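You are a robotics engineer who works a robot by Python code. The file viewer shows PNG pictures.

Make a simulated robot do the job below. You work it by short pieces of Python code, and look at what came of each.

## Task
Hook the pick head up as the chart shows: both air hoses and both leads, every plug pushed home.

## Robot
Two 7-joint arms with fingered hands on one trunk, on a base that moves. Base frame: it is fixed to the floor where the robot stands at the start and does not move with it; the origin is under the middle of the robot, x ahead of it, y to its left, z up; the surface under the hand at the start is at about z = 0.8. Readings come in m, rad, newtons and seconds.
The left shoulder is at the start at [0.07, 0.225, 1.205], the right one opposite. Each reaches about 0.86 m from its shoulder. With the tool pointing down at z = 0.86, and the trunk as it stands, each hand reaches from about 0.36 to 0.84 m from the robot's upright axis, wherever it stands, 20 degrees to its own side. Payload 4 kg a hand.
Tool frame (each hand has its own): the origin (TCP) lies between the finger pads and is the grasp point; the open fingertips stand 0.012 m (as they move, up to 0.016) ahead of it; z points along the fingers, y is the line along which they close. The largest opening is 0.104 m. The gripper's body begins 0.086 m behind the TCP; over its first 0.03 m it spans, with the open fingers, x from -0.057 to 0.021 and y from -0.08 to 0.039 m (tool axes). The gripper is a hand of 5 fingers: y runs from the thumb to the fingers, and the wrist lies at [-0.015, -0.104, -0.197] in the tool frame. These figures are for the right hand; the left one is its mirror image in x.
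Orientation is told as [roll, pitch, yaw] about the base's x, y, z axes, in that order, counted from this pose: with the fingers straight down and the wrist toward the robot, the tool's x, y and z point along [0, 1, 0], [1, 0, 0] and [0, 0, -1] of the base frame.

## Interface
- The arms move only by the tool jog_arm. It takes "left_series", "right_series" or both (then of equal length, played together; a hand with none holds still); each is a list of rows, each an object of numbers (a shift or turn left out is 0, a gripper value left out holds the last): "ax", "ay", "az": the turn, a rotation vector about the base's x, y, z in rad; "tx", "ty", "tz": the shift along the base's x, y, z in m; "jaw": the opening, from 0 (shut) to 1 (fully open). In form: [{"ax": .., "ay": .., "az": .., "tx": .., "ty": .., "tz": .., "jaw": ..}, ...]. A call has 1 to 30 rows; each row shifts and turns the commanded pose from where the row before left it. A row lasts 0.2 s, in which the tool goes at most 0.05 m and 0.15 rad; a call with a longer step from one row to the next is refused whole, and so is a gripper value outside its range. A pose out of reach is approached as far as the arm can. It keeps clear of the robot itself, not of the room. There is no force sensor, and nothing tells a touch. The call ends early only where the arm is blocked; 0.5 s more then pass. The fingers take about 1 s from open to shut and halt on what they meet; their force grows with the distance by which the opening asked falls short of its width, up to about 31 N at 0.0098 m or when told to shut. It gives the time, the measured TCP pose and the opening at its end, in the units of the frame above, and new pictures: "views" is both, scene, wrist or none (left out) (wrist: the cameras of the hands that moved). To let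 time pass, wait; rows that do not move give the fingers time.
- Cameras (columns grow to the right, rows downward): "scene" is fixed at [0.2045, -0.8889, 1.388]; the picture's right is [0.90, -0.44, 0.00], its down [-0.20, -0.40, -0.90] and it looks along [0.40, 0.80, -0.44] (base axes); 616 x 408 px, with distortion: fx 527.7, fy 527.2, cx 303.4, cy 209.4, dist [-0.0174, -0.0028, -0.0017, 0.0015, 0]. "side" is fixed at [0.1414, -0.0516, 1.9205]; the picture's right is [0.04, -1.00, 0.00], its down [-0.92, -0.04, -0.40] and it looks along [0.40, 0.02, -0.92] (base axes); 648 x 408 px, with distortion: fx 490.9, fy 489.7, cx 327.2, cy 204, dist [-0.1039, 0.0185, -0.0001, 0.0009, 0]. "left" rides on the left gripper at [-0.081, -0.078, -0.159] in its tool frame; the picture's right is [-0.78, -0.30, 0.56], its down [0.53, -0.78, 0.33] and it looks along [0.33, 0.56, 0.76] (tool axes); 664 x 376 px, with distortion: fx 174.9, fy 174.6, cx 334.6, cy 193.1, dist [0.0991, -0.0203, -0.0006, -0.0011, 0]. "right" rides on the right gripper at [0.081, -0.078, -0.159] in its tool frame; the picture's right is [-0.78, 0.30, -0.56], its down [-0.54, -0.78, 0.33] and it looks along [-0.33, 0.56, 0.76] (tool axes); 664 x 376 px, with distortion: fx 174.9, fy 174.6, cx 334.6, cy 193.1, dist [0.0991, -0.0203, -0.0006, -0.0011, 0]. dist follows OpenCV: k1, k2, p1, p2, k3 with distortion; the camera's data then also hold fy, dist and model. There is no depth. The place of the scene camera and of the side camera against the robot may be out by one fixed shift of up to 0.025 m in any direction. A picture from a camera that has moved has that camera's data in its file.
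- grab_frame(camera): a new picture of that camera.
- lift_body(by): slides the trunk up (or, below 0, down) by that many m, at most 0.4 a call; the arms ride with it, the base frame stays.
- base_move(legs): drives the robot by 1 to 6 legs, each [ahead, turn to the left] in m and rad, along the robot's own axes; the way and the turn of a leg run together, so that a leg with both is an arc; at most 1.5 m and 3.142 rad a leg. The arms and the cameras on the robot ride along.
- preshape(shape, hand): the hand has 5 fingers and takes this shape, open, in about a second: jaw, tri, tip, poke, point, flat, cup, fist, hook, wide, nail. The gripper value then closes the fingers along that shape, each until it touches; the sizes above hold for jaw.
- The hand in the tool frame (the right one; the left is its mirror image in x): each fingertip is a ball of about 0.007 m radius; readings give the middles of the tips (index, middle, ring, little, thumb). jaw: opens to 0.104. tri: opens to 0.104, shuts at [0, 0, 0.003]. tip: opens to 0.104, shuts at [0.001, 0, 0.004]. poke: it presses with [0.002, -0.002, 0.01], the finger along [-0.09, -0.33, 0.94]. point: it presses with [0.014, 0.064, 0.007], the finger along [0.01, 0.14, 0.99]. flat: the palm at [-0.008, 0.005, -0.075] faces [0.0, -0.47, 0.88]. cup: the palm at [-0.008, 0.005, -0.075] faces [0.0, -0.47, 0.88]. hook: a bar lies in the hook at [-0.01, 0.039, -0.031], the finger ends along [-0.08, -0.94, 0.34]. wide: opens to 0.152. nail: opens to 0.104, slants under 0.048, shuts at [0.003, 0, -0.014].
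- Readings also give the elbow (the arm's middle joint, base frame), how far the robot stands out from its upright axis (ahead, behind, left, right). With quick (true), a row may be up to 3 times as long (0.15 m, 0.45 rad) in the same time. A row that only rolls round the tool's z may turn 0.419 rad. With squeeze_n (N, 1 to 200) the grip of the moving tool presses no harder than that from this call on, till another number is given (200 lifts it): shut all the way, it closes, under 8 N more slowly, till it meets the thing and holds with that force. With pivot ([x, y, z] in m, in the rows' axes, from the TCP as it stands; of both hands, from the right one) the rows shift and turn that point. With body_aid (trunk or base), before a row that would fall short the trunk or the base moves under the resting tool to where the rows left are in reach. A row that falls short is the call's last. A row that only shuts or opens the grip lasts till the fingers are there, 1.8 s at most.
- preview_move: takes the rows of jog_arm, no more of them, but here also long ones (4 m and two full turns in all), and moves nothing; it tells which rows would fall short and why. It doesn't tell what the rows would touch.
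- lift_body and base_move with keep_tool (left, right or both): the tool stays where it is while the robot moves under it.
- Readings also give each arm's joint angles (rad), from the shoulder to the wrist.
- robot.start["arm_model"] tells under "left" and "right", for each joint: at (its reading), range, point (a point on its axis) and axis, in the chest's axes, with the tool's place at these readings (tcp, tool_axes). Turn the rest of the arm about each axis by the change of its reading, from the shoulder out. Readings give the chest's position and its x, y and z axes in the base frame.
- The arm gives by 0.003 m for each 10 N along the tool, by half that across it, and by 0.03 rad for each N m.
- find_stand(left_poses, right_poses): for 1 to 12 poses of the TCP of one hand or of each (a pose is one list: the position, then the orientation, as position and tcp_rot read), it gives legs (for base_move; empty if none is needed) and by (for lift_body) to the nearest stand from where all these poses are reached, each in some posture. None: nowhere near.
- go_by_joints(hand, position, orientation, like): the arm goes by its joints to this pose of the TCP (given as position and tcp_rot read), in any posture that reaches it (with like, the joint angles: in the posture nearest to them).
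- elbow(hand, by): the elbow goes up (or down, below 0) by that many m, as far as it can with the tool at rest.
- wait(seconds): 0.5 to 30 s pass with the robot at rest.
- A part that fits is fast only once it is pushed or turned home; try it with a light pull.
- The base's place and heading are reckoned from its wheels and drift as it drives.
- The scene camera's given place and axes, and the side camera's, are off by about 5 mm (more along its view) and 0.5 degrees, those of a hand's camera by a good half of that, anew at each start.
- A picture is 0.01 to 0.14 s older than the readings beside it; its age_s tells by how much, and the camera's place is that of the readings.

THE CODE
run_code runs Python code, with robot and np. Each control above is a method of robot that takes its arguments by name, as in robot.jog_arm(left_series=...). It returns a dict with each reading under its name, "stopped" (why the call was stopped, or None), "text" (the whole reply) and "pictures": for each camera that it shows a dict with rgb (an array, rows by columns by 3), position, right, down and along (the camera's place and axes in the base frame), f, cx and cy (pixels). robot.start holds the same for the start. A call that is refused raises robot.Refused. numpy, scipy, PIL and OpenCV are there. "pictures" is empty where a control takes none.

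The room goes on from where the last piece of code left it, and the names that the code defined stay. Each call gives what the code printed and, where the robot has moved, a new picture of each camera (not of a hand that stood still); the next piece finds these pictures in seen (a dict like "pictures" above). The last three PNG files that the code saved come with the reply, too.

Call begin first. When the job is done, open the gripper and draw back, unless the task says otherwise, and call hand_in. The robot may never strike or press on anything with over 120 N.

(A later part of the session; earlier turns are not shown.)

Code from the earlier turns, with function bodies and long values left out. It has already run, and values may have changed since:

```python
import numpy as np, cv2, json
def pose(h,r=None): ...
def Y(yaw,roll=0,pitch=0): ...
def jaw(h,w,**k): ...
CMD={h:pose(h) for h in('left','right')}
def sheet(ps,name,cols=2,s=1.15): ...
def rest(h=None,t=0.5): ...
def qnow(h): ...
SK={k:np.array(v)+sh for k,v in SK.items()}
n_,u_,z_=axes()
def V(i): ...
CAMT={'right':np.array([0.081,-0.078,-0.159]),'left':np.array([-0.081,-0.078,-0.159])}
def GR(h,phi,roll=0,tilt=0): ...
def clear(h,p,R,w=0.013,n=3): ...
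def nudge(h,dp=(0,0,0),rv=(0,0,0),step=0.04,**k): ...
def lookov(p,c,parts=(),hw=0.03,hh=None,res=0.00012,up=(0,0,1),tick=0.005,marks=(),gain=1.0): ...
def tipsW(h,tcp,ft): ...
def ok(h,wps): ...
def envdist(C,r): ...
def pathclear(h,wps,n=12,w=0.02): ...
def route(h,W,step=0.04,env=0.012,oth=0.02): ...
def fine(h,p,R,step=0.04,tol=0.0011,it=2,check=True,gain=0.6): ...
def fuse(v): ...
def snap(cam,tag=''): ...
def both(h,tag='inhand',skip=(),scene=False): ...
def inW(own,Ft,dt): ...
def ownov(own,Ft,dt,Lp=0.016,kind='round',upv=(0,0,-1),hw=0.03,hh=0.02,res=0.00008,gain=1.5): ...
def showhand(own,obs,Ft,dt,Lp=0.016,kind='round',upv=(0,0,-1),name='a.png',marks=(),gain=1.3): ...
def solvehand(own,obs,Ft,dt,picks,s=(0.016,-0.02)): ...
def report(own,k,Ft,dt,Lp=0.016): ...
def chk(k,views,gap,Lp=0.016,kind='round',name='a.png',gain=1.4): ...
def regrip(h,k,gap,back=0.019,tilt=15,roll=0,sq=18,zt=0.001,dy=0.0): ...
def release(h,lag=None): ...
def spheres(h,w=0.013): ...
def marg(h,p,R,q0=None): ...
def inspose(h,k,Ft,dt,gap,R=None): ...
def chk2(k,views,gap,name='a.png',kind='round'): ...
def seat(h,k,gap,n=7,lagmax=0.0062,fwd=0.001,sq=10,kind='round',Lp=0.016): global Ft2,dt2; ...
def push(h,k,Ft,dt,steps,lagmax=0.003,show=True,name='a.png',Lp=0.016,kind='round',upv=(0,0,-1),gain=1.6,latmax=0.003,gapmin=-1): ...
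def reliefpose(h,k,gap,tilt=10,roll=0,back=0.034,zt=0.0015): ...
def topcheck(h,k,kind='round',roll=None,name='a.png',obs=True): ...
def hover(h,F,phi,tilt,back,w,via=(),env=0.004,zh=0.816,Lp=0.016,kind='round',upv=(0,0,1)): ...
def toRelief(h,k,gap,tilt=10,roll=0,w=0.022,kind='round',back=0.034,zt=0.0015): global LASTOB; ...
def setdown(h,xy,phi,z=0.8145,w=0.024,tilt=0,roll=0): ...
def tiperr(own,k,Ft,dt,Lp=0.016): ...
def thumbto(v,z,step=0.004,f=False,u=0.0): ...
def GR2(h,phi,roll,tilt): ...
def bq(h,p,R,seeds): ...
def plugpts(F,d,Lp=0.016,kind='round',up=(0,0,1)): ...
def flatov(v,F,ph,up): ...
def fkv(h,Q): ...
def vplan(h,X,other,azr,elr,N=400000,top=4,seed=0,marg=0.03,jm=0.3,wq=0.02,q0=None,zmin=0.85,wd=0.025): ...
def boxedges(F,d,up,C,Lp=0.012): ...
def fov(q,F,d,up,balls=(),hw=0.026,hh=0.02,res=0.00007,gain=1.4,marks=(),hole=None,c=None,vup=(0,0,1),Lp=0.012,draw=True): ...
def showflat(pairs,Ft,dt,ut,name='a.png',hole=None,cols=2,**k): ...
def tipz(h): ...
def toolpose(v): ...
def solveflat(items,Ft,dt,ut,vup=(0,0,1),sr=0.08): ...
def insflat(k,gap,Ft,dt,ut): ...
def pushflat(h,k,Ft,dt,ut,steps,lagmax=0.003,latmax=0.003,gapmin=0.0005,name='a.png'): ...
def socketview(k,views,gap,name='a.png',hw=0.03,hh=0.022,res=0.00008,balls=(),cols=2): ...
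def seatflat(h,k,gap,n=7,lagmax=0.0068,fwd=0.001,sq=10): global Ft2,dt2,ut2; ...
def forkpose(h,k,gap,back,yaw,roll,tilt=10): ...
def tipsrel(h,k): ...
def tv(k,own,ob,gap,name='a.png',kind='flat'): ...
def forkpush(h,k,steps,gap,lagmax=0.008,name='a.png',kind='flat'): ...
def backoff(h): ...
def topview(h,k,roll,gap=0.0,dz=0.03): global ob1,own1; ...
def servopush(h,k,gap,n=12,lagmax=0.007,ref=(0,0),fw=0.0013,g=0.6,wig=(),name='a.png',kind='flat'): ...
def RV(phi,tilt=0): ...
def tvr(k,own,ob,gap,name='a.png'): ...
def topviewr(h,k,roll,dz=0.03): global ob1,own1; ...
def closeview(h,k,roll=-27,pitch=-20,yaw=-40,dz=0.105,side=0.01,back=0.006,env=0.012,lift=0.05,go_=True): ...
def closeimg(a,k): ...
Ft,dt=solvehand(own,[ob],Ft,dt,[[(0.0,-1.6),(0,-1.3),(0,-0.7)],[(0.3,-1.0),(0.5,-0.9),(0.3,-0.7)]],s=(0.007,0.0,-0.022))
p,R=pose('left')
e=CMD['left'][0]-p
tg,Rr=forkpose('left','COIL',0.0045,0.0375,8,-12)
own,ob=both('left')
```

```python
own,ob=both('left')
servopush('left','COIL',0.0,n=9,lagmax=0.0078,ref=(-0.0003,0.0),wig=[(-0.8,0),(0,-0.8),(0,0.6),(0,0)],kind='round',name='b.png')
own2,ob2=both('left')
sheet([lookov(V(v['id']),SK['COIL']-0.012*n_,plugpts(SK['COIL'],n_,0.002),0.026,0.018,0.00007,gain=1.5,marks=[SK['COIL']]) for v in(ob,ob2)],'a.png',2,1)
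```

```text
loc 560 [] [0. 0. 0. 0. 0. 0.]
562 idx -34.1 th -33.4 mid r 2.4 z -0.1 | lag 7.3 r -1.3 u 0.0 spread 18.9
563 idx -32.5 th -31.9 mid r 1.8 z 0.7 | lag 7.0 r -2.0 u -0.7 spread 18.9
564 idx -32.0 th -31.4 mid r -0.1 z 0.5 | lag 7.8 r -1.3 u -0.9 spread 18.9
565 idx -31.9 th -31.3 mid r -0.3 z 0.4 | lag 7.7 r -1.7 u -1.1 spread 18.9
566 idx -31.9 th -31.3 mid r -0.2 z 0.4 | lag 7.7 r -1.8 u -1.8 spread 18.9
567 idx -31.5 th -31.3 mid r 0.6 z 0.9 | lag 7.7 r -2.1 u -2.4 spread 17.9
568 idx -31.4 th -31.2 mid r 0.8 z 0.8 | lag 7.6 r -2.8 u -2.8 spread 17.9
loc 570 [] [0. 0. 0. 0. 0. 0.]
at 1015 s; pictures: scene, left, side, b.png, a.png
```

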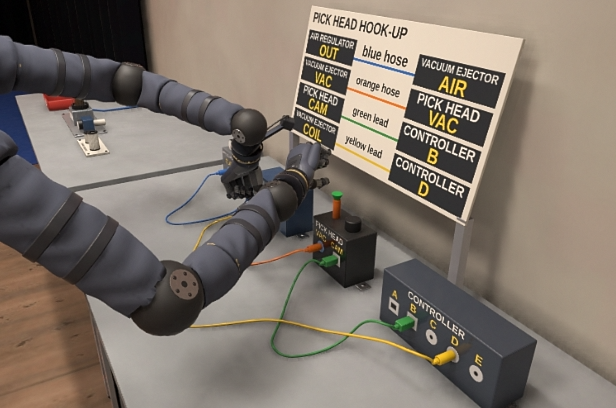

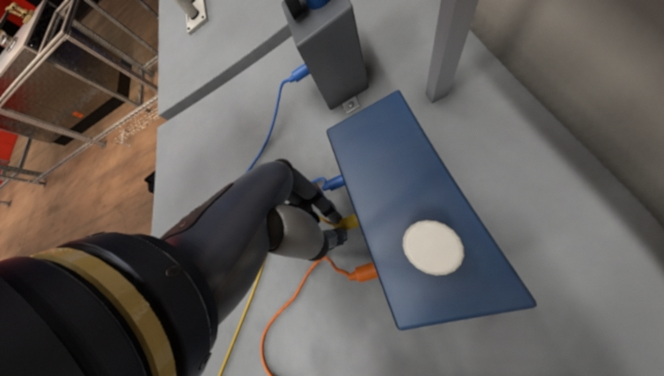

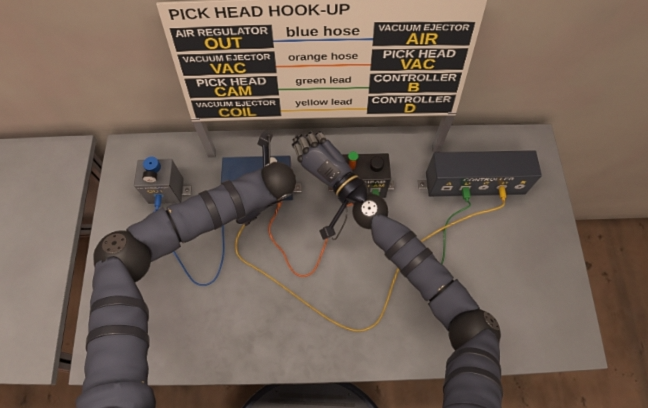

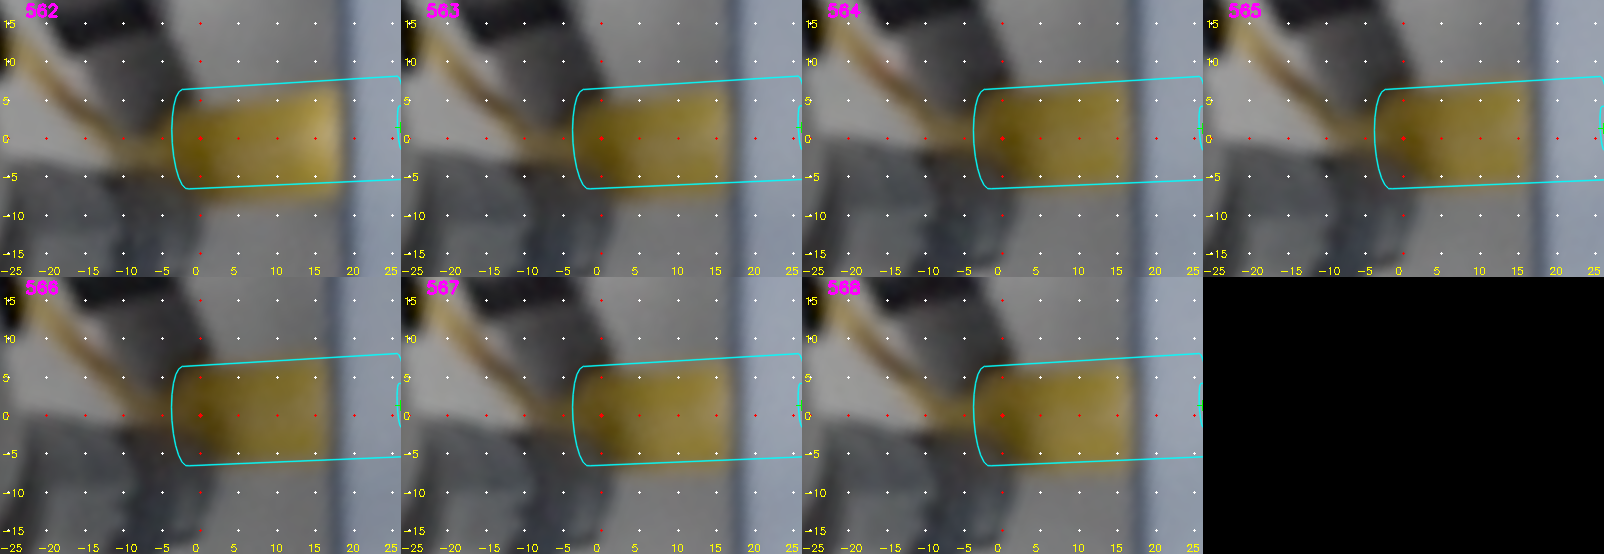

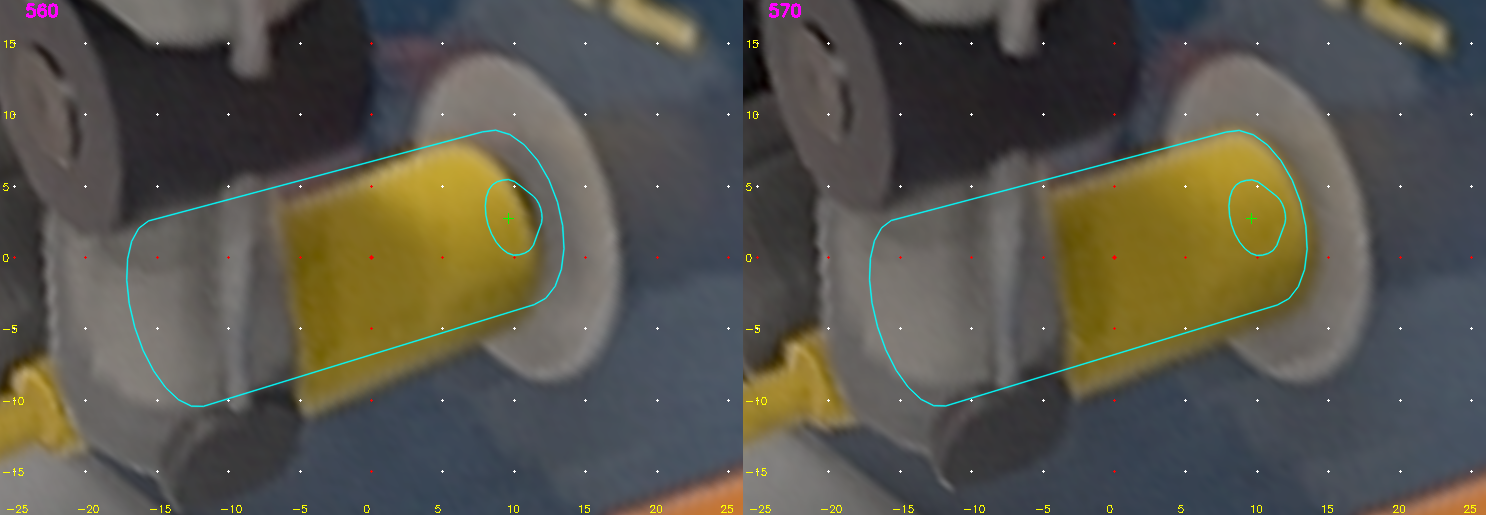

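```python
backoff('left')
own,ob=both('left')
sheet([lookov(V(ob['id']),SK[k]-0.012*n_,plugpts(SK[k],n_,0.002),0.026,0.018,0.00007,gain=1.5,marks=[SK[k]]) for k in('COIL','EVAC')],'a.png',2,1)
p,R=CMD['left']
route('left',[(p+[-0.03,0.02,0.06],R),([0.50,0.36,1.02],GR('left',-50,-15,0))],env=0.01);print(qnow('left'))
for k in('EVAC','COIL','AIR','PVAC'):
    for r_,p_,y_,dz in[(-20,-20,-60,0.12),(-27,-20,-40,0.115),(-30,-30,-20,0.115),(-35,-35,0,0.115)]:
        R=Y(y_,r_,p_);P=SK[k]-0.006*n_-0.04*u_+dz*z_-R@CAMT['right']
        print(k,(r_,p_,y_),P.round(3),bq('right',P,R,[qnow('right'),[1.4,0.5,-1.9,1.2,0.7,-1.2,1.8]]),clear('right',P,R,0.024,2))
```

```text
loc 572 [] [0. 0. 0. 0. 0. 0.]
route left 0.027 0.059 ok
left at [0.5554 0.1547 0.9342] [-10.3  11.9  99.8] err mm [-1.   0.4 -0.4] mrad [-1. -2.  0.] elb [0.3674, 0.3572, 1.1508] w 0.0242
left at [0.5015 0.3598 1.0188] [-0.2 15.1 39.6] err mm [ 1.5 -0.2 -1.2] mrad [-4. -0. -5.] elb [0.2073, 0.5248, 1.2079] w 0.0242
[ 1.553  1.208 -1.464  1.918  1.218 -1.587  1.388]
EVAC (-20, -20, -60) [ 0.562 -0.04   0.883] (np.float64(0.03), array([ 1.42, -0.29, -2.08,  0.8 ,  1.15, -1.98,  2.08]), array([ 0.376, -0.113,  1.152])) [(30.8, 'muf', 'cam'), (44.6, 'ph', 'idx3')]
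EVAC (-27, -20, -40) [ 0.608 -0.056  0.894] (np.float64(0.11), array([ 1.38, -0.2 , -1.95,  0.87,  0.8 , -1.9 ,  1.73]), array([ 0.383, -0.141,  1.143])) [(3.2, 'ph', 'idx2'), (15.5, 'cup', 'idx3')]
EVAC (-30, -30, -20) [ 0.675 -0.056  0.921] (np.float64(0.23), array([ 1.44, -0.17, -2.07,  0.93,  0.59, -1.69,  1.63]), array([ 0.388, -0.152,  1.157])) [(-4.7, 'ph', 'th'), (-0.4, 'cup', 'idx')]
EVAC (-35, -35, 0) [ 0.729 -0.033  0.942] (np.float64(0.25), array([ 1.47, -0.15, -2.14,  0.93,  0.42, -1.44,  1.56]), array([ 0.391, -0.159,  1.166])) [(7.6, 'board', 'idx3'), (21.4, 'ph', 'th')]
COIL (-20, -20, -60) [0.559 0.01  0.883] None [(48.9, 'ej', 'cam'), (64.7, 'table', 'th')]
COIL (-27, -20, -40) [ 0.605 -0.006  0.894] (np.float64(0.03), array([ 1.27, -0.37, -1.77,  0.6 ,  0.57, -1.9 ,  1.6 ]), array([ 0.356, -0.087,  1.117])) [(32.3, 'ph', 'idx'), (36.4, 'ej', 'thenar')]
COIL (-30, -30, -20) [ 0.672 -0.006  0.921] (np.float64(0.06), array([ 1.38, -0.34, -2.06,  0.69,  0.59, -1.66,  1.56]), array([ 0.368, -0.099,  1.142])) [(18.1, 'muf', 'thenar'), (22.5, 'ej', 'th3')]
COIL (-35, -35, 0) [0.726 0.017 0.942] (np.float64(0.09), array([ 1.41, -0.31, -2.14,  0.72,  0.44, -1.41,  1.5 ]), array([ 0.374, -0.109,  1.151])) [(7.6, 'board', 'idx3'), (15.4, 'muf', 'thenar')]
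AIR (-20, -20, -60) [0.555 0.06  0.883] None [(44.0, 'ej', 'idx3'), (55.2, 'muf', 'kn')]
AIR (-27, -20, -40) [0.601 0.044 0.894] None [(12.9, 'ej', 'idx2'), (21.2, 'muf', 'kn')]
AIR (-30, -30, -20) [0.669 0.044 0.921] None [(3.6, 'ej', 'th'), (7.0, 'muf', 'th3')]
AIR (-35, -35, 0) [0.723 0.067 0.942] None [(-0.8, 'muf', 'th3'), (7.6, 'board', 'idx3')]
PVAC (-20, -20, -60) [ 0.574 -0.212  0.883] (np.float64(0.11), array([ 0.54, -0.29, -0.19,  1.29, -1.24, -1.78,  0.95]), array([ 0.249, -0.126,  0.95 ])) [(28.7, 'cup', 'cam'), (52.1, 'ph', 'cam')]
PVAC (-27, -20, -40) [ 0.62  -0.228  0.894] (np.float64(0.22), array([ 0.57, -0.18, -0.27,  1.3 , -1.07, -1.61,  0.72]), array([ 0.262, -0.162,  0.948])) [(29.3, 'cup', 'cam'), (36.1, 'ph', 'thenar')]
PVAC (-30, -30, -20) [ 0.687 -0.227  0.92 ] (np.float64(0.41), array([ 1.52,  0.28, -2.12,  1.31,  0.48, -1.59,  1.69]), array([ 0.391, -0.299,  1.184])) [(18.6, 'ph', 'th3'), (19.0, 'phk', 'thenar')]
PVAC (-35, -35, 0) [ 0.741 -0.205  0.942] (np.float64(0.51), array([ 0.68,  0.11, -0.58,  1.28, -0.77, -1.1 ,  0.69]), array([ 0.291, -0.251,  0.965])) [(7.4, 'board', 'idx3'), (19.3, 'phk', 'th3')]
at 1022 s; pictures: scene, left, side, a.png
```

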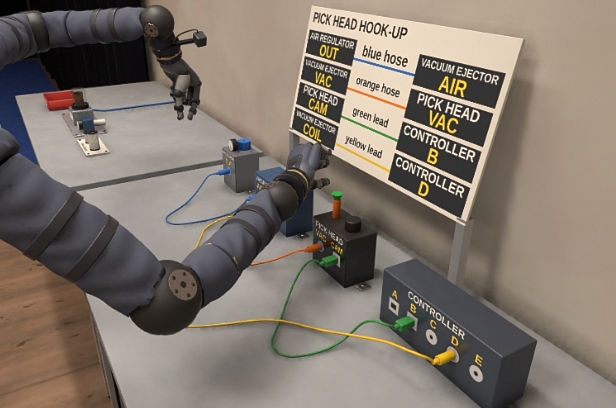

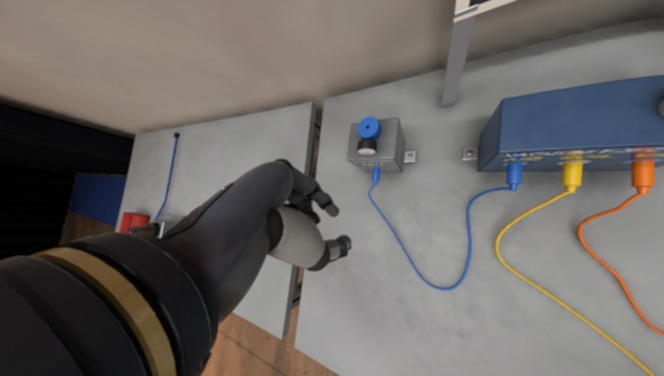

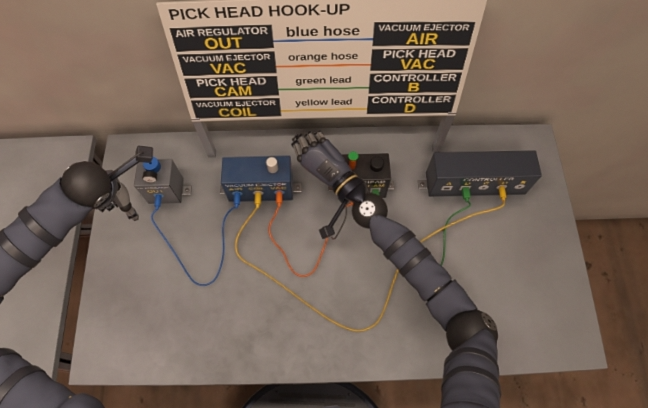

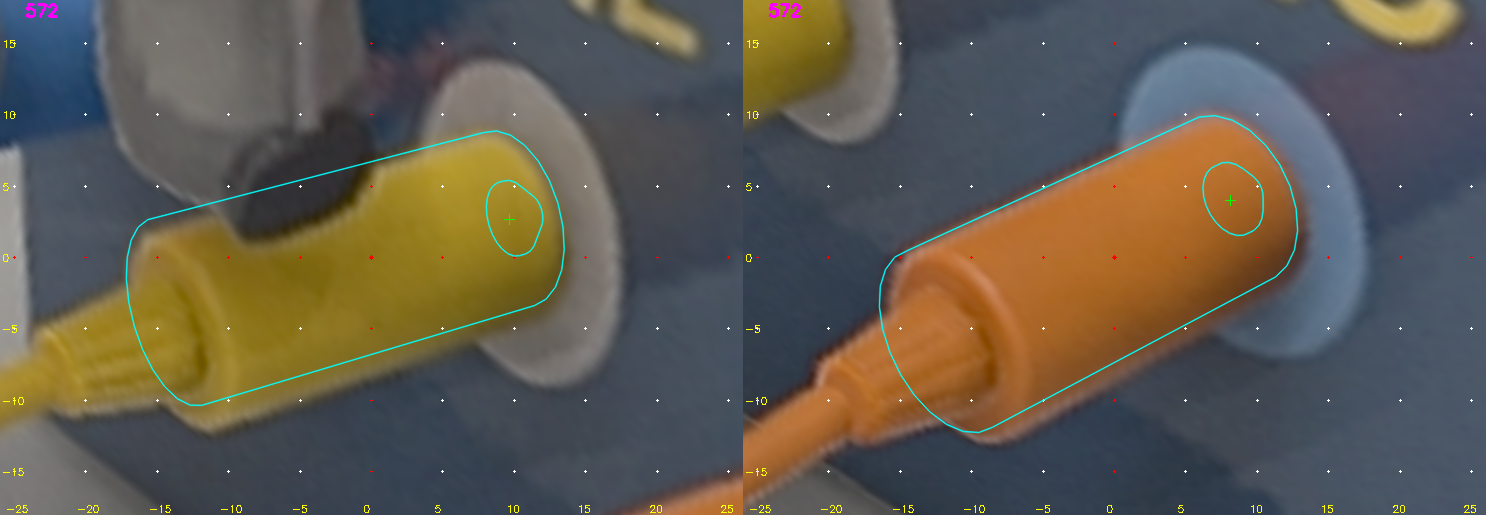

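```python
p,R=CMD['right']
route('right',[(p+[-0.025,-0.03,0.045],R),([0.62,-0.20,1.02],Y(45,-30,-35))],env=0.015)
Rl_=Y(66,20,-20);shots={}
for i,k in enumerate(('OUT','AIR','COIL','EVAC')):
    P=SK[k]-0.006*n_+0.04*u_+(0.125 if k!='OUT' else 0.135)*z_-Rl_@CAMT['left']
    W=[(P+0.03*z_,Rl_),(P,Rl_)] if i<2 else [(P,Rl_)]
    if i==1:W=[(CMD['left'][0]+0.03*z_,Rl_)]+W
    route('left',W,step=0.03,env=0.015);rest();shots[k]=snap('left','close'+k)
sheet([closeimg(shots[k],k) for k in shots],'a.png',2,1)
```

```text
route right 0.029 0.296 ok
right at [ 0.6764 -0.0058  1.0024] [-48.8 -45.1  78.9] err mm [1.3 2.  1.1] mrad [ 1.  4. -4.] elb [0.3064, -0.3865, 1.0448] w 0.024
right at [ 0.6207 -0.1977  1.0203] [-30.1 -35.   45.1] err mm [0.7 2.3 0.3] mrad [-1. -0.  1.] elb [0.2371, -0.5065, 1.1683] w 0.024
route left 0.04 0.428 ok
left at [0.5308 0.4936 0.9284] [ 20.1 -20.2  65.7] err mm [-0.2  0.8  1. ] mrad [ 4.  0. -5.] elb [0.2677, 0.4858, 1.1761] w 0.0242
left at [0.5293 0.4963 0.8989] [ 20.1 -20.2  65.7] err mm [-1.7  3.5  1.5] mrad [ 4.  0. -5.] elb [0.2701, 0.4832, 1.1582] w 0.0242
route left 0.031 0.261 ok
left at [0.529  0.4952 0.9271] [ 20.1 -20.1  65.7] err mm [-2.   2.4 -0.3] mrad [ 3.  1. -5.] elb [0.2688, 0.4901, 1.1683] w 0.0242
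left at [0.5445 0.3045 0.9175] [ 20.3 -20.3  65.7] err mm [ 0.5  0.8 -0. ] mrad [ 7.  2. -3.] elb [0.3686, 0.3683, 1.1891] w 0.0242
left at [0.5442 0.306  0.8849] [ 20.1 -20.2  65.7] err mm [ 0.2  2.3 -2.6] mrad [ 3. -0. -6.] elb [0.3731, 0.3562, 1.1862] w 0.0242
route left 0.026 0.215 ok
left at [0.5481 0.254  0.8861] [ 20.1 -20.2  65.7] err mm [ 0.6  0.3 -1.4] mrad [ 4. -1. -6.] elb [0.3883, 0.315, 1.1847] w 0.0242
route left 0.026 0.167 ok
left at [0.5513 0.2031 0.8868] [ 20.1 -20.2  65.7] err mm [ 0.4 -0.7 -0.7] mrad [ 4. -1. -6.] elb [0.3955, 0.2646, 1.1827] w 0.0242
at 1036 s; pictures: scene, right, left, side, a.png
```

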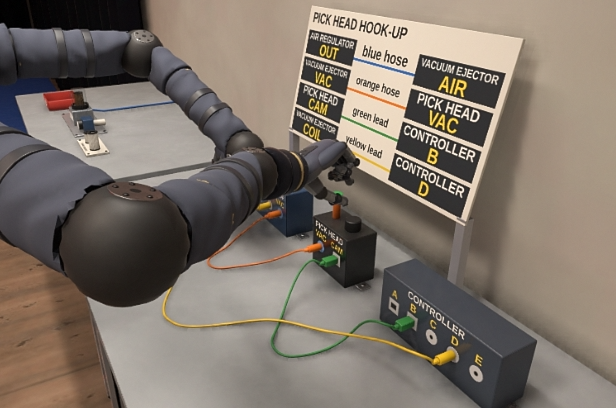

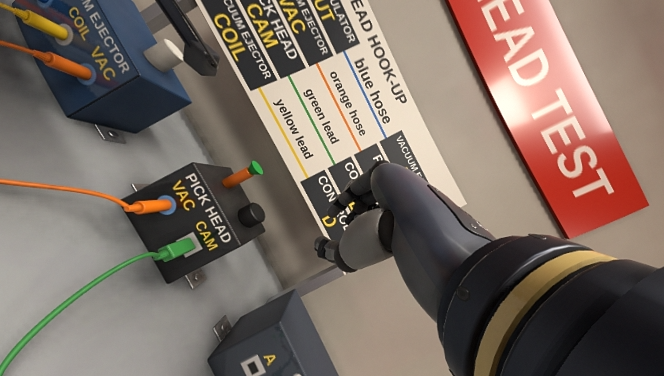

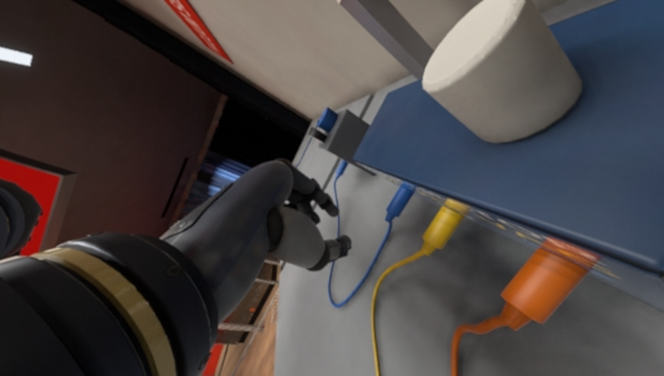

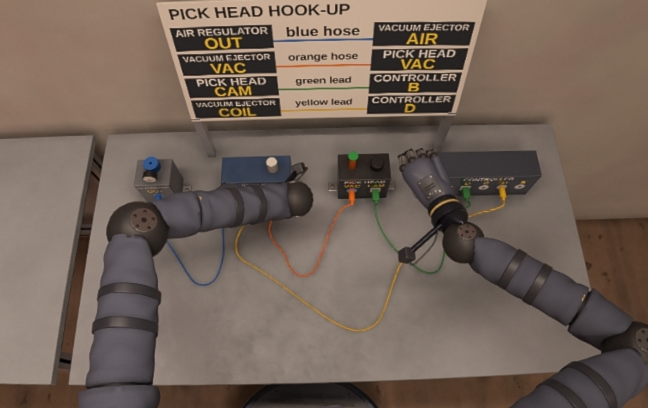

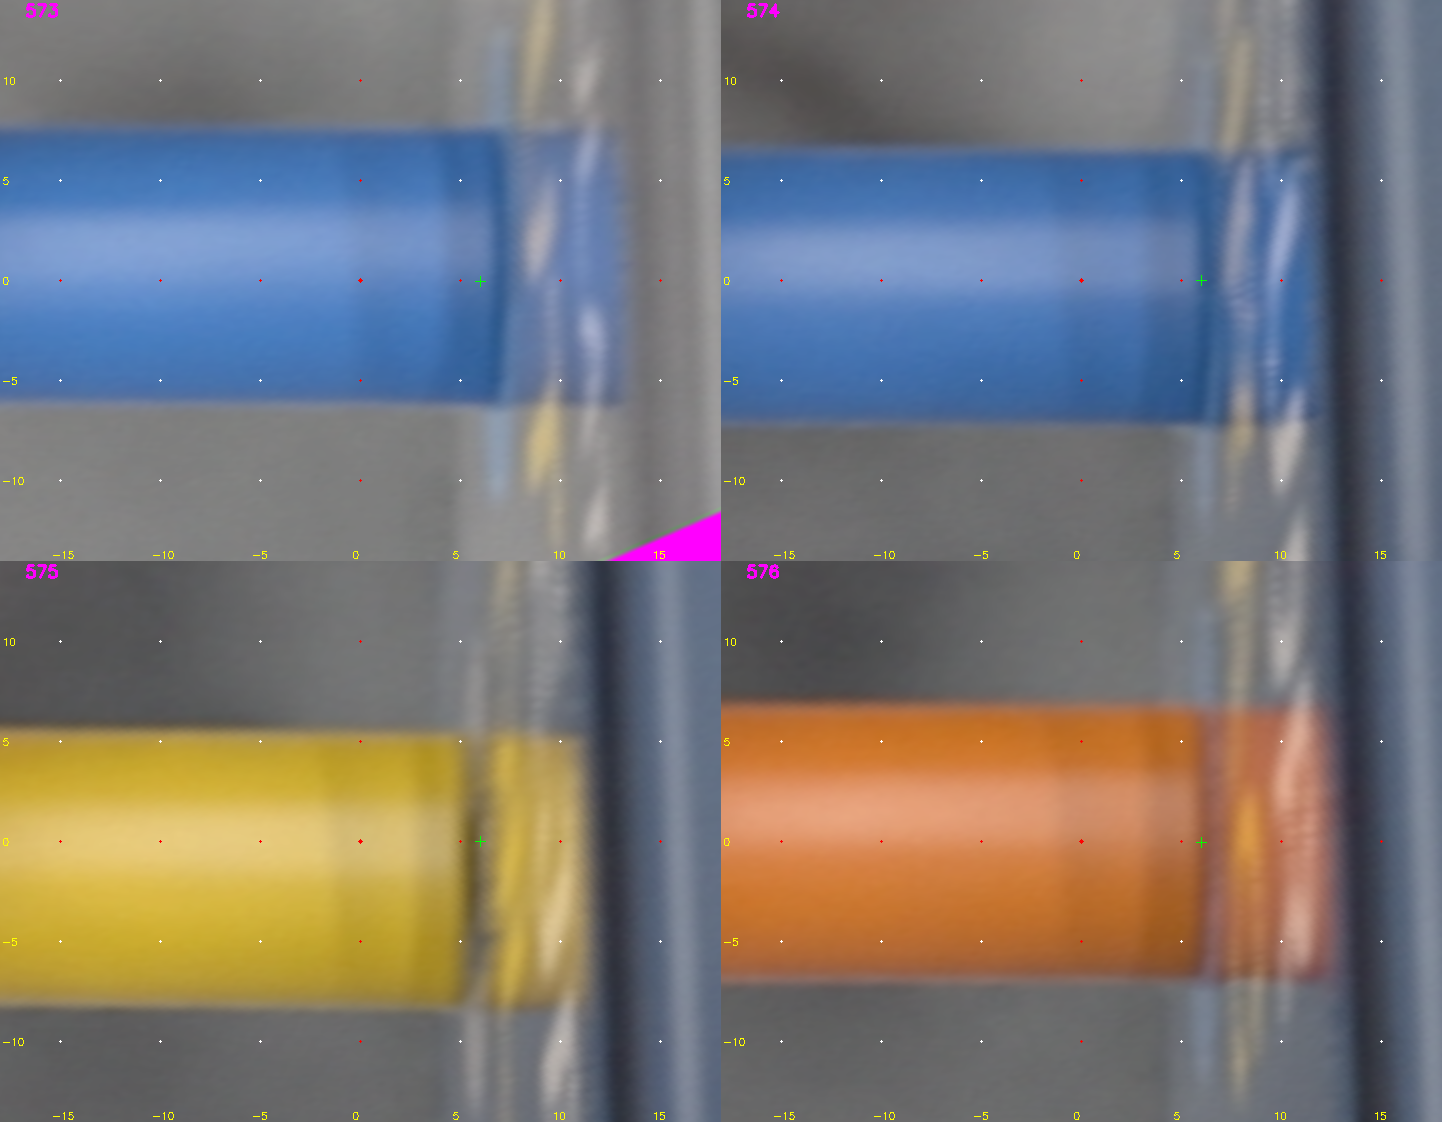

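```python
tg,Rr=forkpose('left','COIL',0.0004,0.0375,8,-12);tg=tg-0.001*z_
p,R=CMD['left']
route('left',[(p+0.03*z_,R),(tg+0.04*z_,Rr)],step=0.025,env=0.006)
jaw('left',0.022);fine('left',tg,Rr,step=0.008)
own,ob=both('left');print(tipsrel('left','COIL'));tvr('COIL',own,ob,0.0004)
```

```text
route left 0.029 0.161 ok
left at [0.5511 0.2037 0.9164] [ 19.9 -20.2  65.7] err mm [ 0.2 -0.1 -1.1] mrad [ 2. -3. -6.] elb [0.3947, 0.268, 1.207] w 0.0242
left at [0.5828 0.1341 0.8929] [ -9.8  11.7 100.2] err mm [-1.9  0.4  0.8] mrad [1. 7. 4.] elb [0.3888, 0.3123, 1.1939] w 0.0242
left fine [0.584  0.1335 0.8518] err [-0.7 -0.2 -0.3] [-2. -2.  3.] elb [0.3923, 0.305, 1.1701]
loc 578 [] [0. 0. 0. 0. 0. 0.]
[[-40.0, -17.8, -5.8], [-36.8, 17.9, 2.2]]
at 1042 s; pictures: scene, left, side, a.png
```

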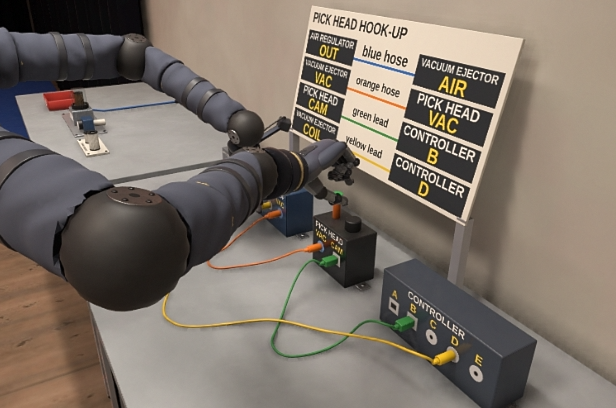

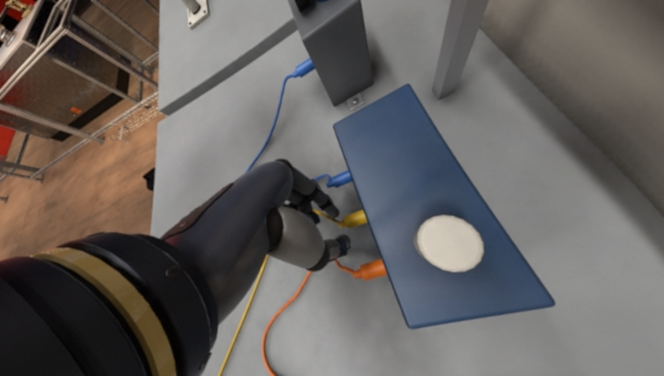

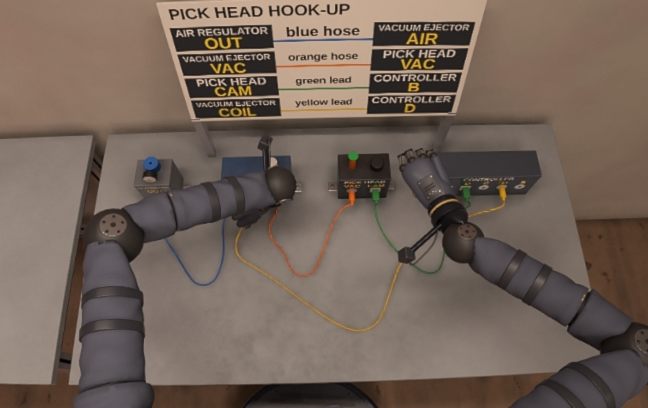

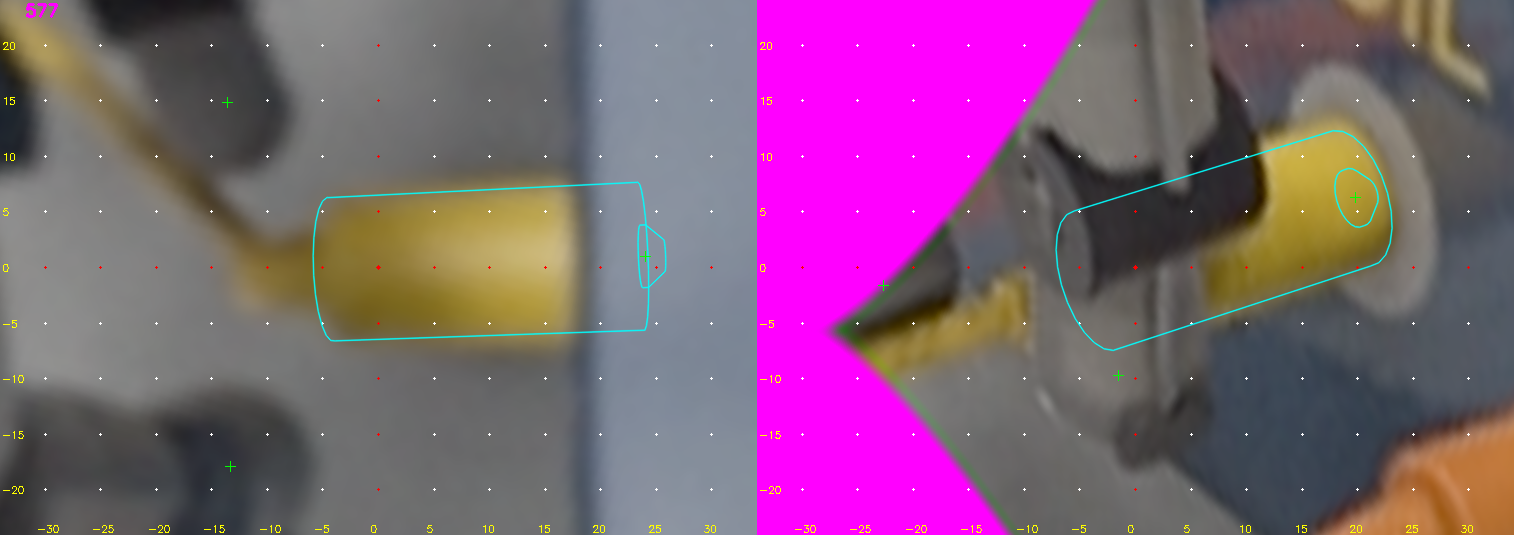

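```python
jaw('left',0.003,squeeze_n=200)
servopush('left','COIL',0.0,n=16,lagmax=0.0055,ref=(-0.0004,0.0014),wig=[(0,0.5),(0,0.3)],kind='round',name='b.png')
backoff('left')
k='COIL';P=SK[k]-0.006*n_+0.04*u_+0.125*z_-Rl_@CAMT['left'];p,R=CMD['left']
route('left',[(p+0.025*z_-0.01*n_,R),(P+0.025*z_,Rl_),(P,Rl_)],step=0.03,env=0.01);rest();a=snap('left','closeCOIL')
sheet([closeimg(shots[k],k),closeimg(a,k)],'a.png',2,1)
```

```text
580 idx -37.3 th -37.9 mid r 1.1 z -0.7 | lag 2.3 r -1.4 u 0.2 spread 20.6
581 idx -35.7 th -35.9 mid r 0.6 z -0.7 | lag 1.3 r -0.3 u 1.5 spread 19.8
582 idx -33.8 th -35.6 mid r 0.9 z 1.7 | lag 1.4 r -1.1 u 0.9 spread 18.2
583 idx -32.5 th -34.2 mid r 0.3 z 2.0 | lag 1.3 r -1.2 u 0.4 spread 18.2
584 idx -31.5 th -33.2 mid r -0.4 z 1.9 | lag 1.6 r -0.9 u 0.1 spread 18.2
585 idx -30.9 th -32.7 mid r -1.1 z 2.9 | lag 2.4 r -0.2 u -1.1 spread 18.2
586 idx -31.6 th -33.4 mid r -0.0 z 2.1 | lag 4.4 r -0.9 u -1.3 spread 18.2
587 idx -32.3 th -33.9 mid r -0.5 z 1.2 | lag 5.1 r -0.8 u -1.6 spread 19.0
588 idx -31.4 th -33.0 mid r -1.0 z 0.7 | lag 4.3 r -0.2 u -1.0 spread 19.0
589 idx -30.3 th -32.8 mid r -1.2 z 0.1 | lag 4.0 r -0.3 u -0.7 spread 19.4
590 idx -28.3 th -31.1 mid r 0.1 z 1.7 | lag 3.9 r -1.1 u -0.6 spread 22.0
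591 idx -26.3 th -31.5 mid r -0.5 z 1.0 | lag 3.1 r -0.6 u -0.5 spread 22.7
592 idx -25.4 th -31.6 mid r -0.3 z 1.4 | lag 3.5 r -1.0 u -0.7 spread 22.5
593 idx -25.3 th -31.6 mid r -0.4 z 1.4 | lag 4.8 r -1.0 u -0.7 spread 22.5
594 idx -23.8 th -30.9 mid r -1.0 z 2.4 | lag 4.6 r -0.3 u -1.2 spread 23.1
595 idx -23.1 th -31.0 mid r -1.0 z 1.8 | lag 5.2 r 0.1 u -1.8 spread 23.1
route left 0.02 0.189 ok
left at [0.584  0.1365 0.9015] [-10.3  11.9 100. ] err mm [0.2 0.4 0.5] mrad [-2. -1.  4.] elb [0.3882, 0.3189, 1.1975] w 0.0253
left at [0.548  0.255  0.9109] [ 19.8 -19.9  65.8] err mm [ 0.5  1.3 -1.6] mrad [-3. -2. -5.] elb [0.3926, 0.3079, 1.2188] w 0.0253
left at [0.5487 0.2538 0.8849] [ 19.9 -19.9  65.9] err mm [ 1.2  0.1 -2.6] mrad [-1. -0. -2.] elb [0.3913, 0.297, 1.2076] w 0.0253
at 1059 s; pictures: scene, left, side, b.png, a.png
```

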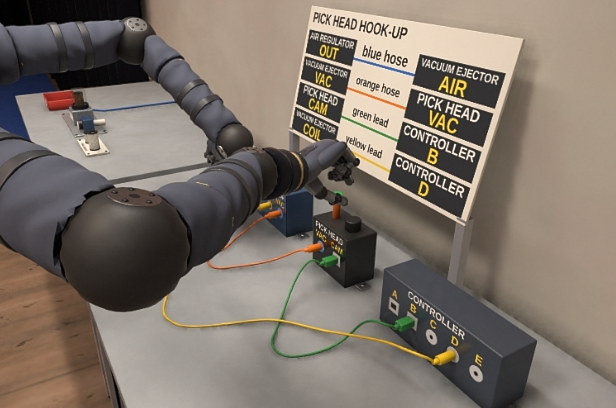

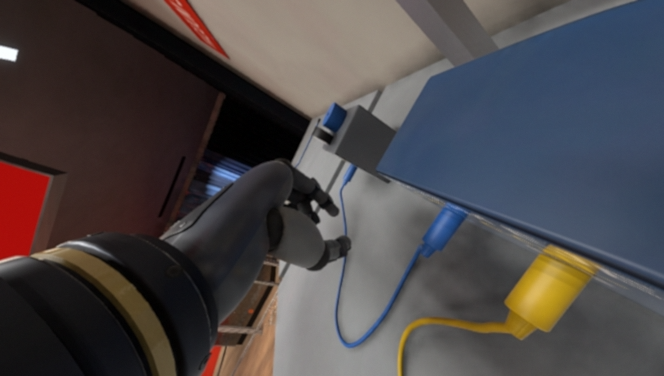

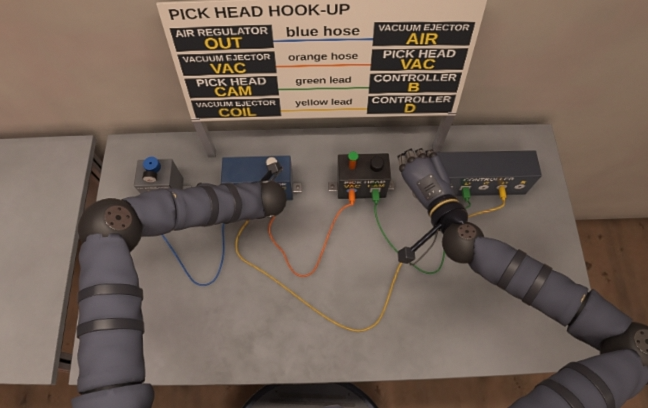

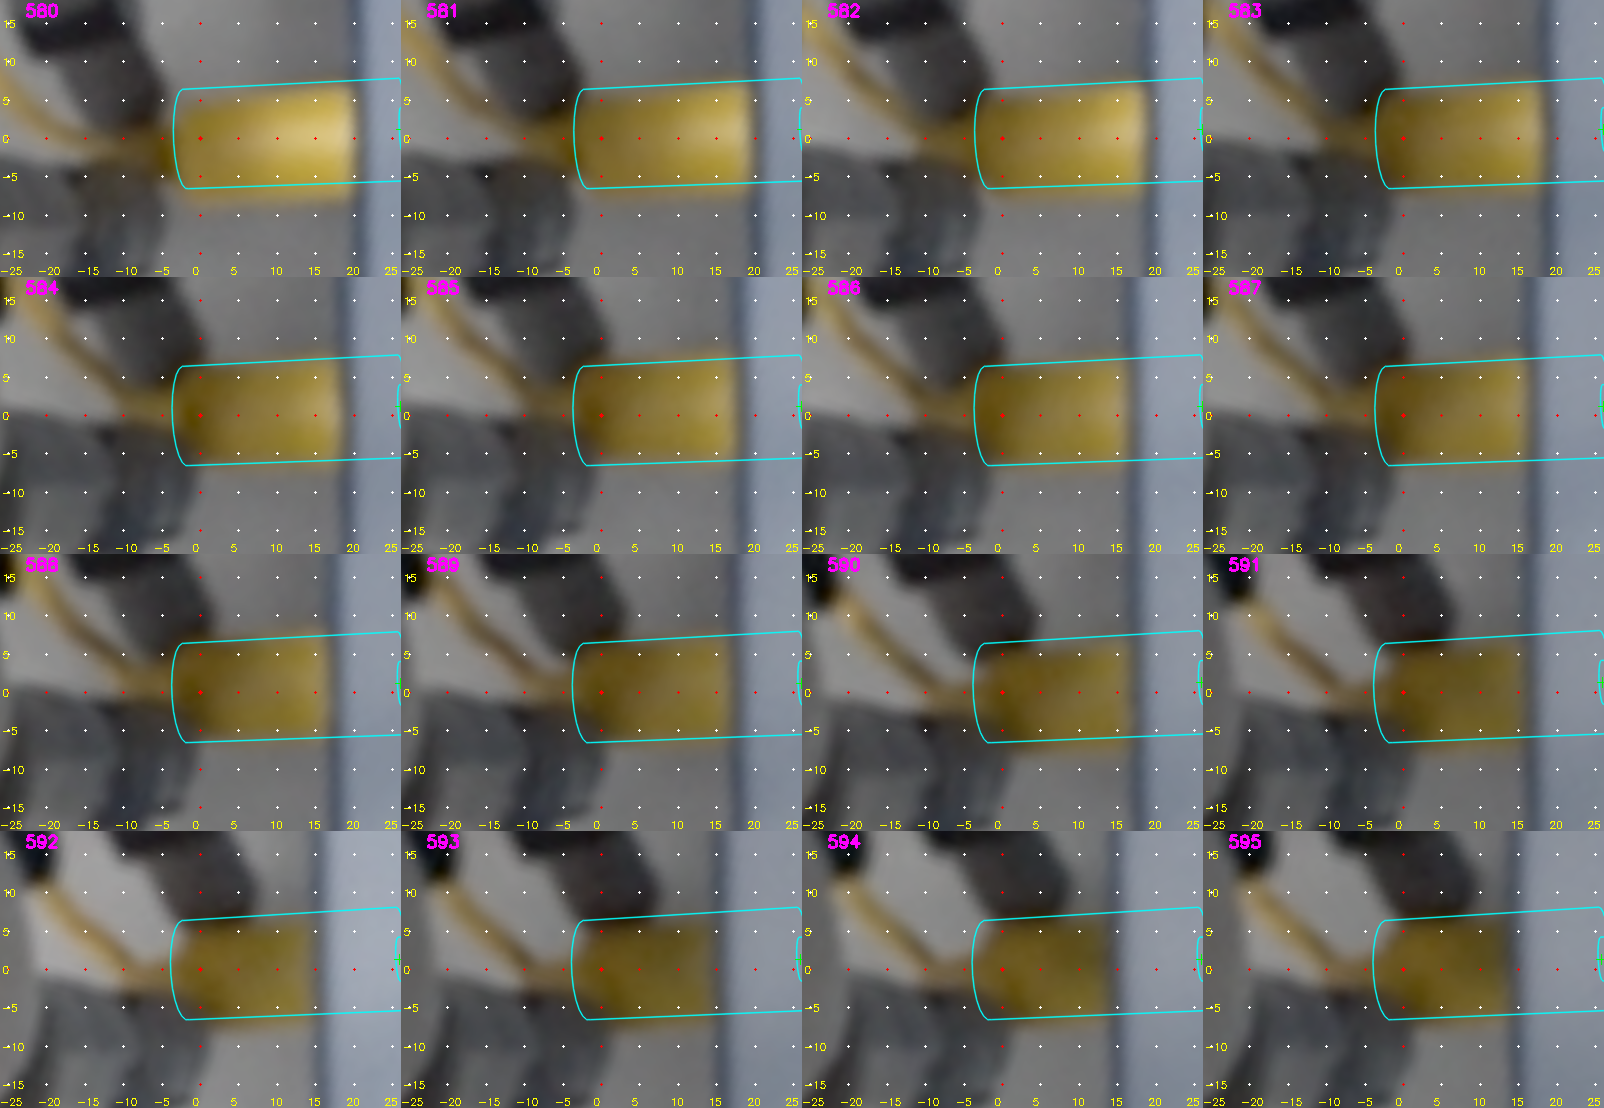

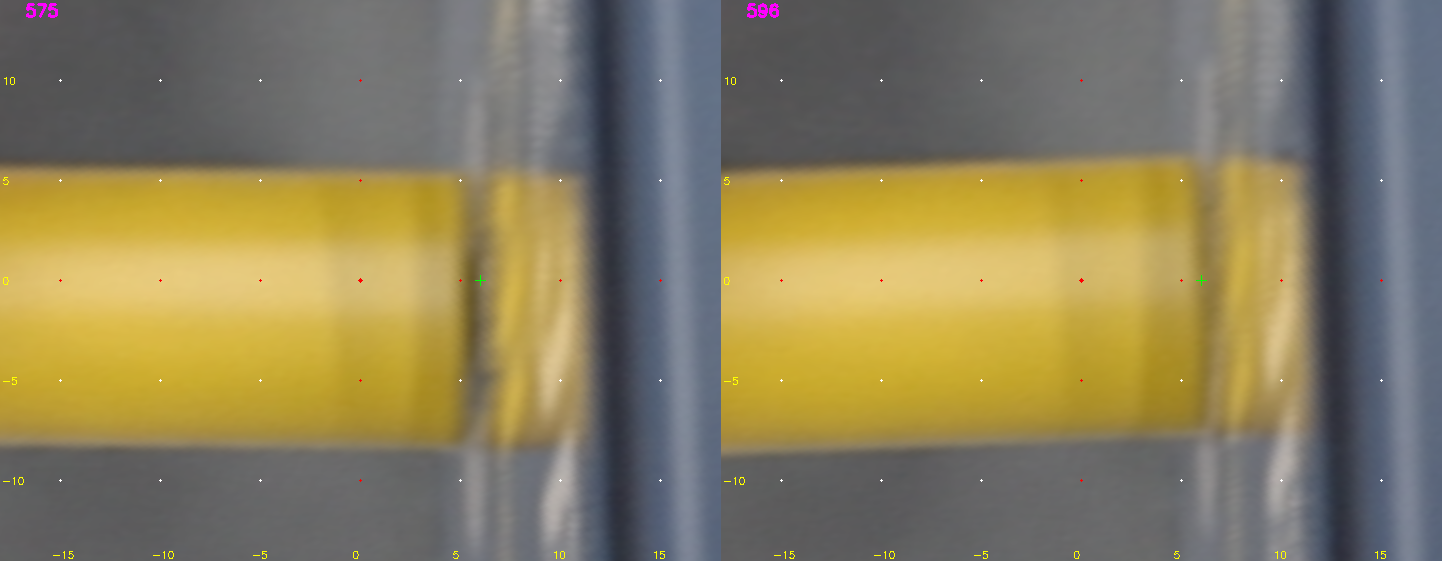

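```python
import inspect
print(pose('left')); print(pose('right'))
print({k:np.round(v,4) for k,v in SK.items()} if isinstance(SK,dict) else SK)
```

```text
(array([0.5485, 0.2535, 0.8854]), array([[-0.9057,  0.3843, -0.1792],
       [ 0.2793,  0.8587,  0.4297],
       [ 0.319 ,  0.3391, -0.885 ]]))
(array([ 0.6196, -0.1984,  1.0213]), array([[-0.4152,  0.5783,  0.7023],
       [ 0.8128,  0.5825,  0.0009],
       [-0.4085,  0.5712, -0.7119]]))
{'OUT': array([0.6067, 0.374 , 0.8503]), 'AIR': array([0.6198, 0.185 , 0.8504]), 'COIL': array([0.6233, 0.135 , 0.8504]), 'EVAC': array([0.6266, 0.0851, 0.8504]), 'PVAC': array([ 0.6386, -0.0863,  0.85  ]), 'CAM': array([ 0.6425, -0.1423,  0.85  ]), 'D': array([ 0.6638, -0.4487,  0.8496]), 'E': array([ 0.6669, -0.4935,  0.8496]), 'C': array([ 0.6606, -0.4038,  0.8497]), 'B': array([ 0.6575, -0.3588,  0.8497]), 'A': array([ 0.6543, -0.3139,  0.8499])}
at 1059 s; pictures: none, as the robot has not moved
```

```python
p0,R0=CMD['left']
W=[(p0+[0,0,0.06],R0),(np.array([0.50,0.36,1.02]),GR('left',-50,-15,0))]
print(pathclear('left',W),ok('left',W))
route('left',W,step=0.03)
rest()
print(pose('left'))
for a in [(-27,-20,-40),(-30,-30,-20),(-30,-30,-35)]:
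    for k in ['PVAC','CAM']:
        closeview('right',k,*a,0.105,side=0.04,go_=False)
```

```text
(np.float64(0.026), np.float64(0.209)) ok
route left 0.026 0.209 ok
left at [0.5474 0.253  0.9457] [ 19.8 -19.8  65.9] err mm [-0.1 -0.7 -1.8] mrad [ 503. -107. 1186.] elb [0.3844, 0.3116, 1.2453] w 0.0253
left at [0.5032 0.3584 1.021 ] [ 33.9 -13.  102. ] err mm [ 3.2 -1.6  1. ] mrad [ 674.  430. 1016.] elb [0.3646, 0.3347, 1.3032] w 0.0253
(array([0.5033, 0.3583, 1.021 ]), array([[ 0.1531, -0.5513, -0.8201],
       [-0.967 ,  0.0875, -0.2393],
       [ 0.2037,  0.8297, -0.5197]]))
PVAC [ 0.754 -0.102  0.815] (np.float64(-0.016), np.float64(0.22)) right hand would fall short: row 2, 3 (row 2: the arm is stretched; short by 0.02 m and 0.087 rad; no clear posture reaches the last pose from here; it does with the base
CAM [ 0.758 -0.158  0.815] (np.float64(-0.016), np.float64(0.275)) right hand would fall short: row 2, 3 (row 2: the arm is stretched; short by 0.009 m and 0.035 rad; no clear posture reaches the last pose from here; it does with the bas
PVAC [ 0.784 -0.073  0.839] (np.float64(-0.023), np.float64(0.222)) right hand would fall short: row 2, 3 (row 2: the arm is stretched; short by 0.006 m and 0.017 rad; no clear posture reaches the last pose from here; it does with the bas
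CAM [ 0.788 -0.129  0.839] (np.float64(-0.023), np.float64(0.278)) right hand would fall short: row 3 (row 3: the arm is stretched; short by 0.126 m and 0.0 rad; the last pose is in reach with the trunk moved by -0.15 m; with body_aid th
PVAC [ 0.772 -0.112  0.839] (np.float64(-0.012), np.float64(0.219)) right hand would fall short: row 2, 3 (row 2: the arm is stretched; short by 0.018 m and 0.052 rad; no clear posture reaches the last pose from here; it does with the bas
CAM [ 0.776 -0.168  0.839] (np.float64(-0.012), np.float64(0.275)) right hand would fall short: row 2, 3 (row 2: the arm is stretched; short by 0.006 m and 0.017 rad; no clear posture reaches the last pose from here; it does with the bas
at 1062 s; pictures: scene, left, side
```

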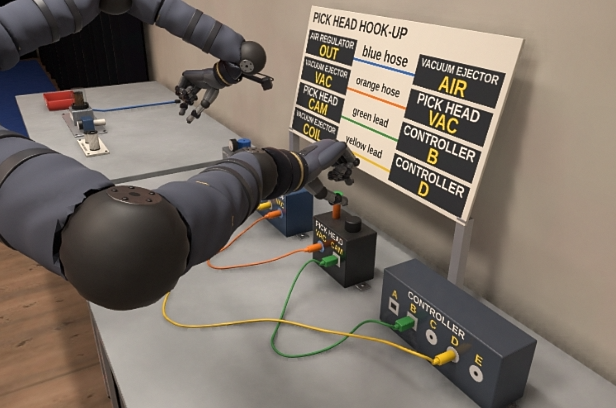

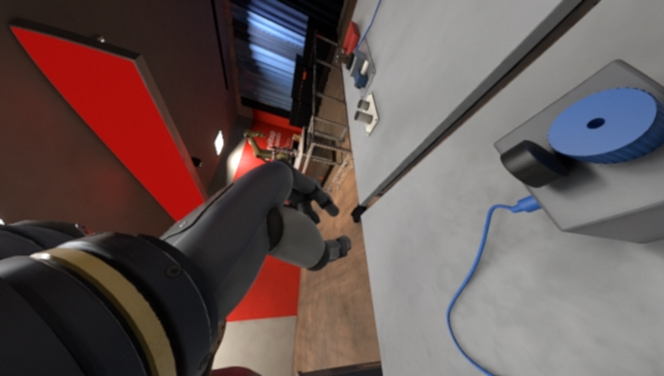

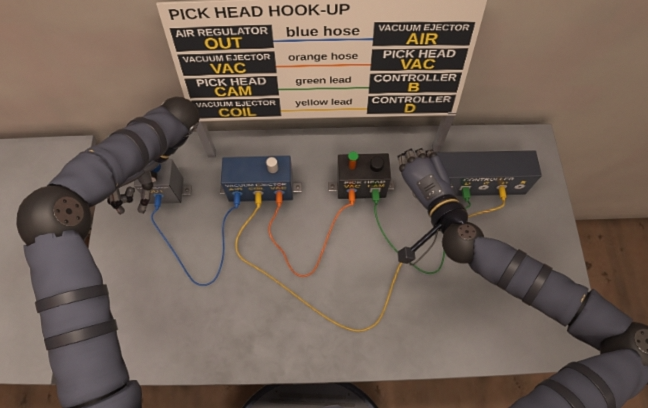

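```python
print(CAMT)
res=[]
for k in ['PVAC','CAM']:
  for yaw in [-60,-40,-20,0,20,40,60]:
    for roll in [-40,-27,-10,10,20]:
      for pitch in [-40,-30,-20,-10]:
        R=Y(yaw,roll,pitch);P=SK[k]-0.006*n_-0.01*u_+0.105*z_-R@CAMT['right']
        # camera axes
        al=R@np.array([-0.33,0.56,0.76])
        d=-z_
        ang=np.degrees(np.arccos(al@d/np.linalg.norm(al)))
        if P[2]>0.86 and ang<58: res.append((k,yaw,roll,pitch,P.round(3),round(ang)))
for r in res: print(r)
```

```text
{'right': array([ 0.0815, -0.0779, -0.1587]), 'left': array([-0.0813, -0.0788, -0.1596])}
at 1062 s; pictures: none, as the robot has not moved
```

```python
res=[]
for k in ['PVAC']:
  for yaw in range(-80,81,20):
    for roll in range(-50,31,10):
      for pitch in range(-50,11,10):
        R=Y(yaw,roll,pitch)
        for dz,side in [(0.11,0.02),(0.125,0.0)]:
          Cc=SK[k]-0.006*n_-side*u_+dz*z_
          P=Cc-R@CAMT['right']
          al=R@np.array([-0.33,0.56,0.76]); al/=np.linalg.norm(al)
          d=SK[k]-Cc; d/=np.linalg.norm(d)
          ang=np.degrees(np.arccos(al@d))
          rt=R@np.array([-0.78,0.30,-0.56]); dn=R@np.array([-0.54,-0.78,0.33])
          px=334.6+175*(d@rt)/(d@al); py=193+175*(d@dn)/(d@al)
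          if P[2]>0.85 and d@al>0 and 30<px<634 and 30<py<346:
            nm,A=spheres('right',0.024)
            C=P+A[:,:3]@R.T
            de=envdist(C,A[:,3]).min()
            if de>0.015: res.append((k,yaw,roll,pitch,dz,side,P.round(3),round(ang),round(px),round(py),round(de,3)))
print(len(res),n_,u_)
for r in res: print(r)
```

```text
0 [0.9976 0.0685 0.    ] [ 0.0685 -0.9976  0.    ]
at 1062 s; pictures: none, as the robot has not moved
```

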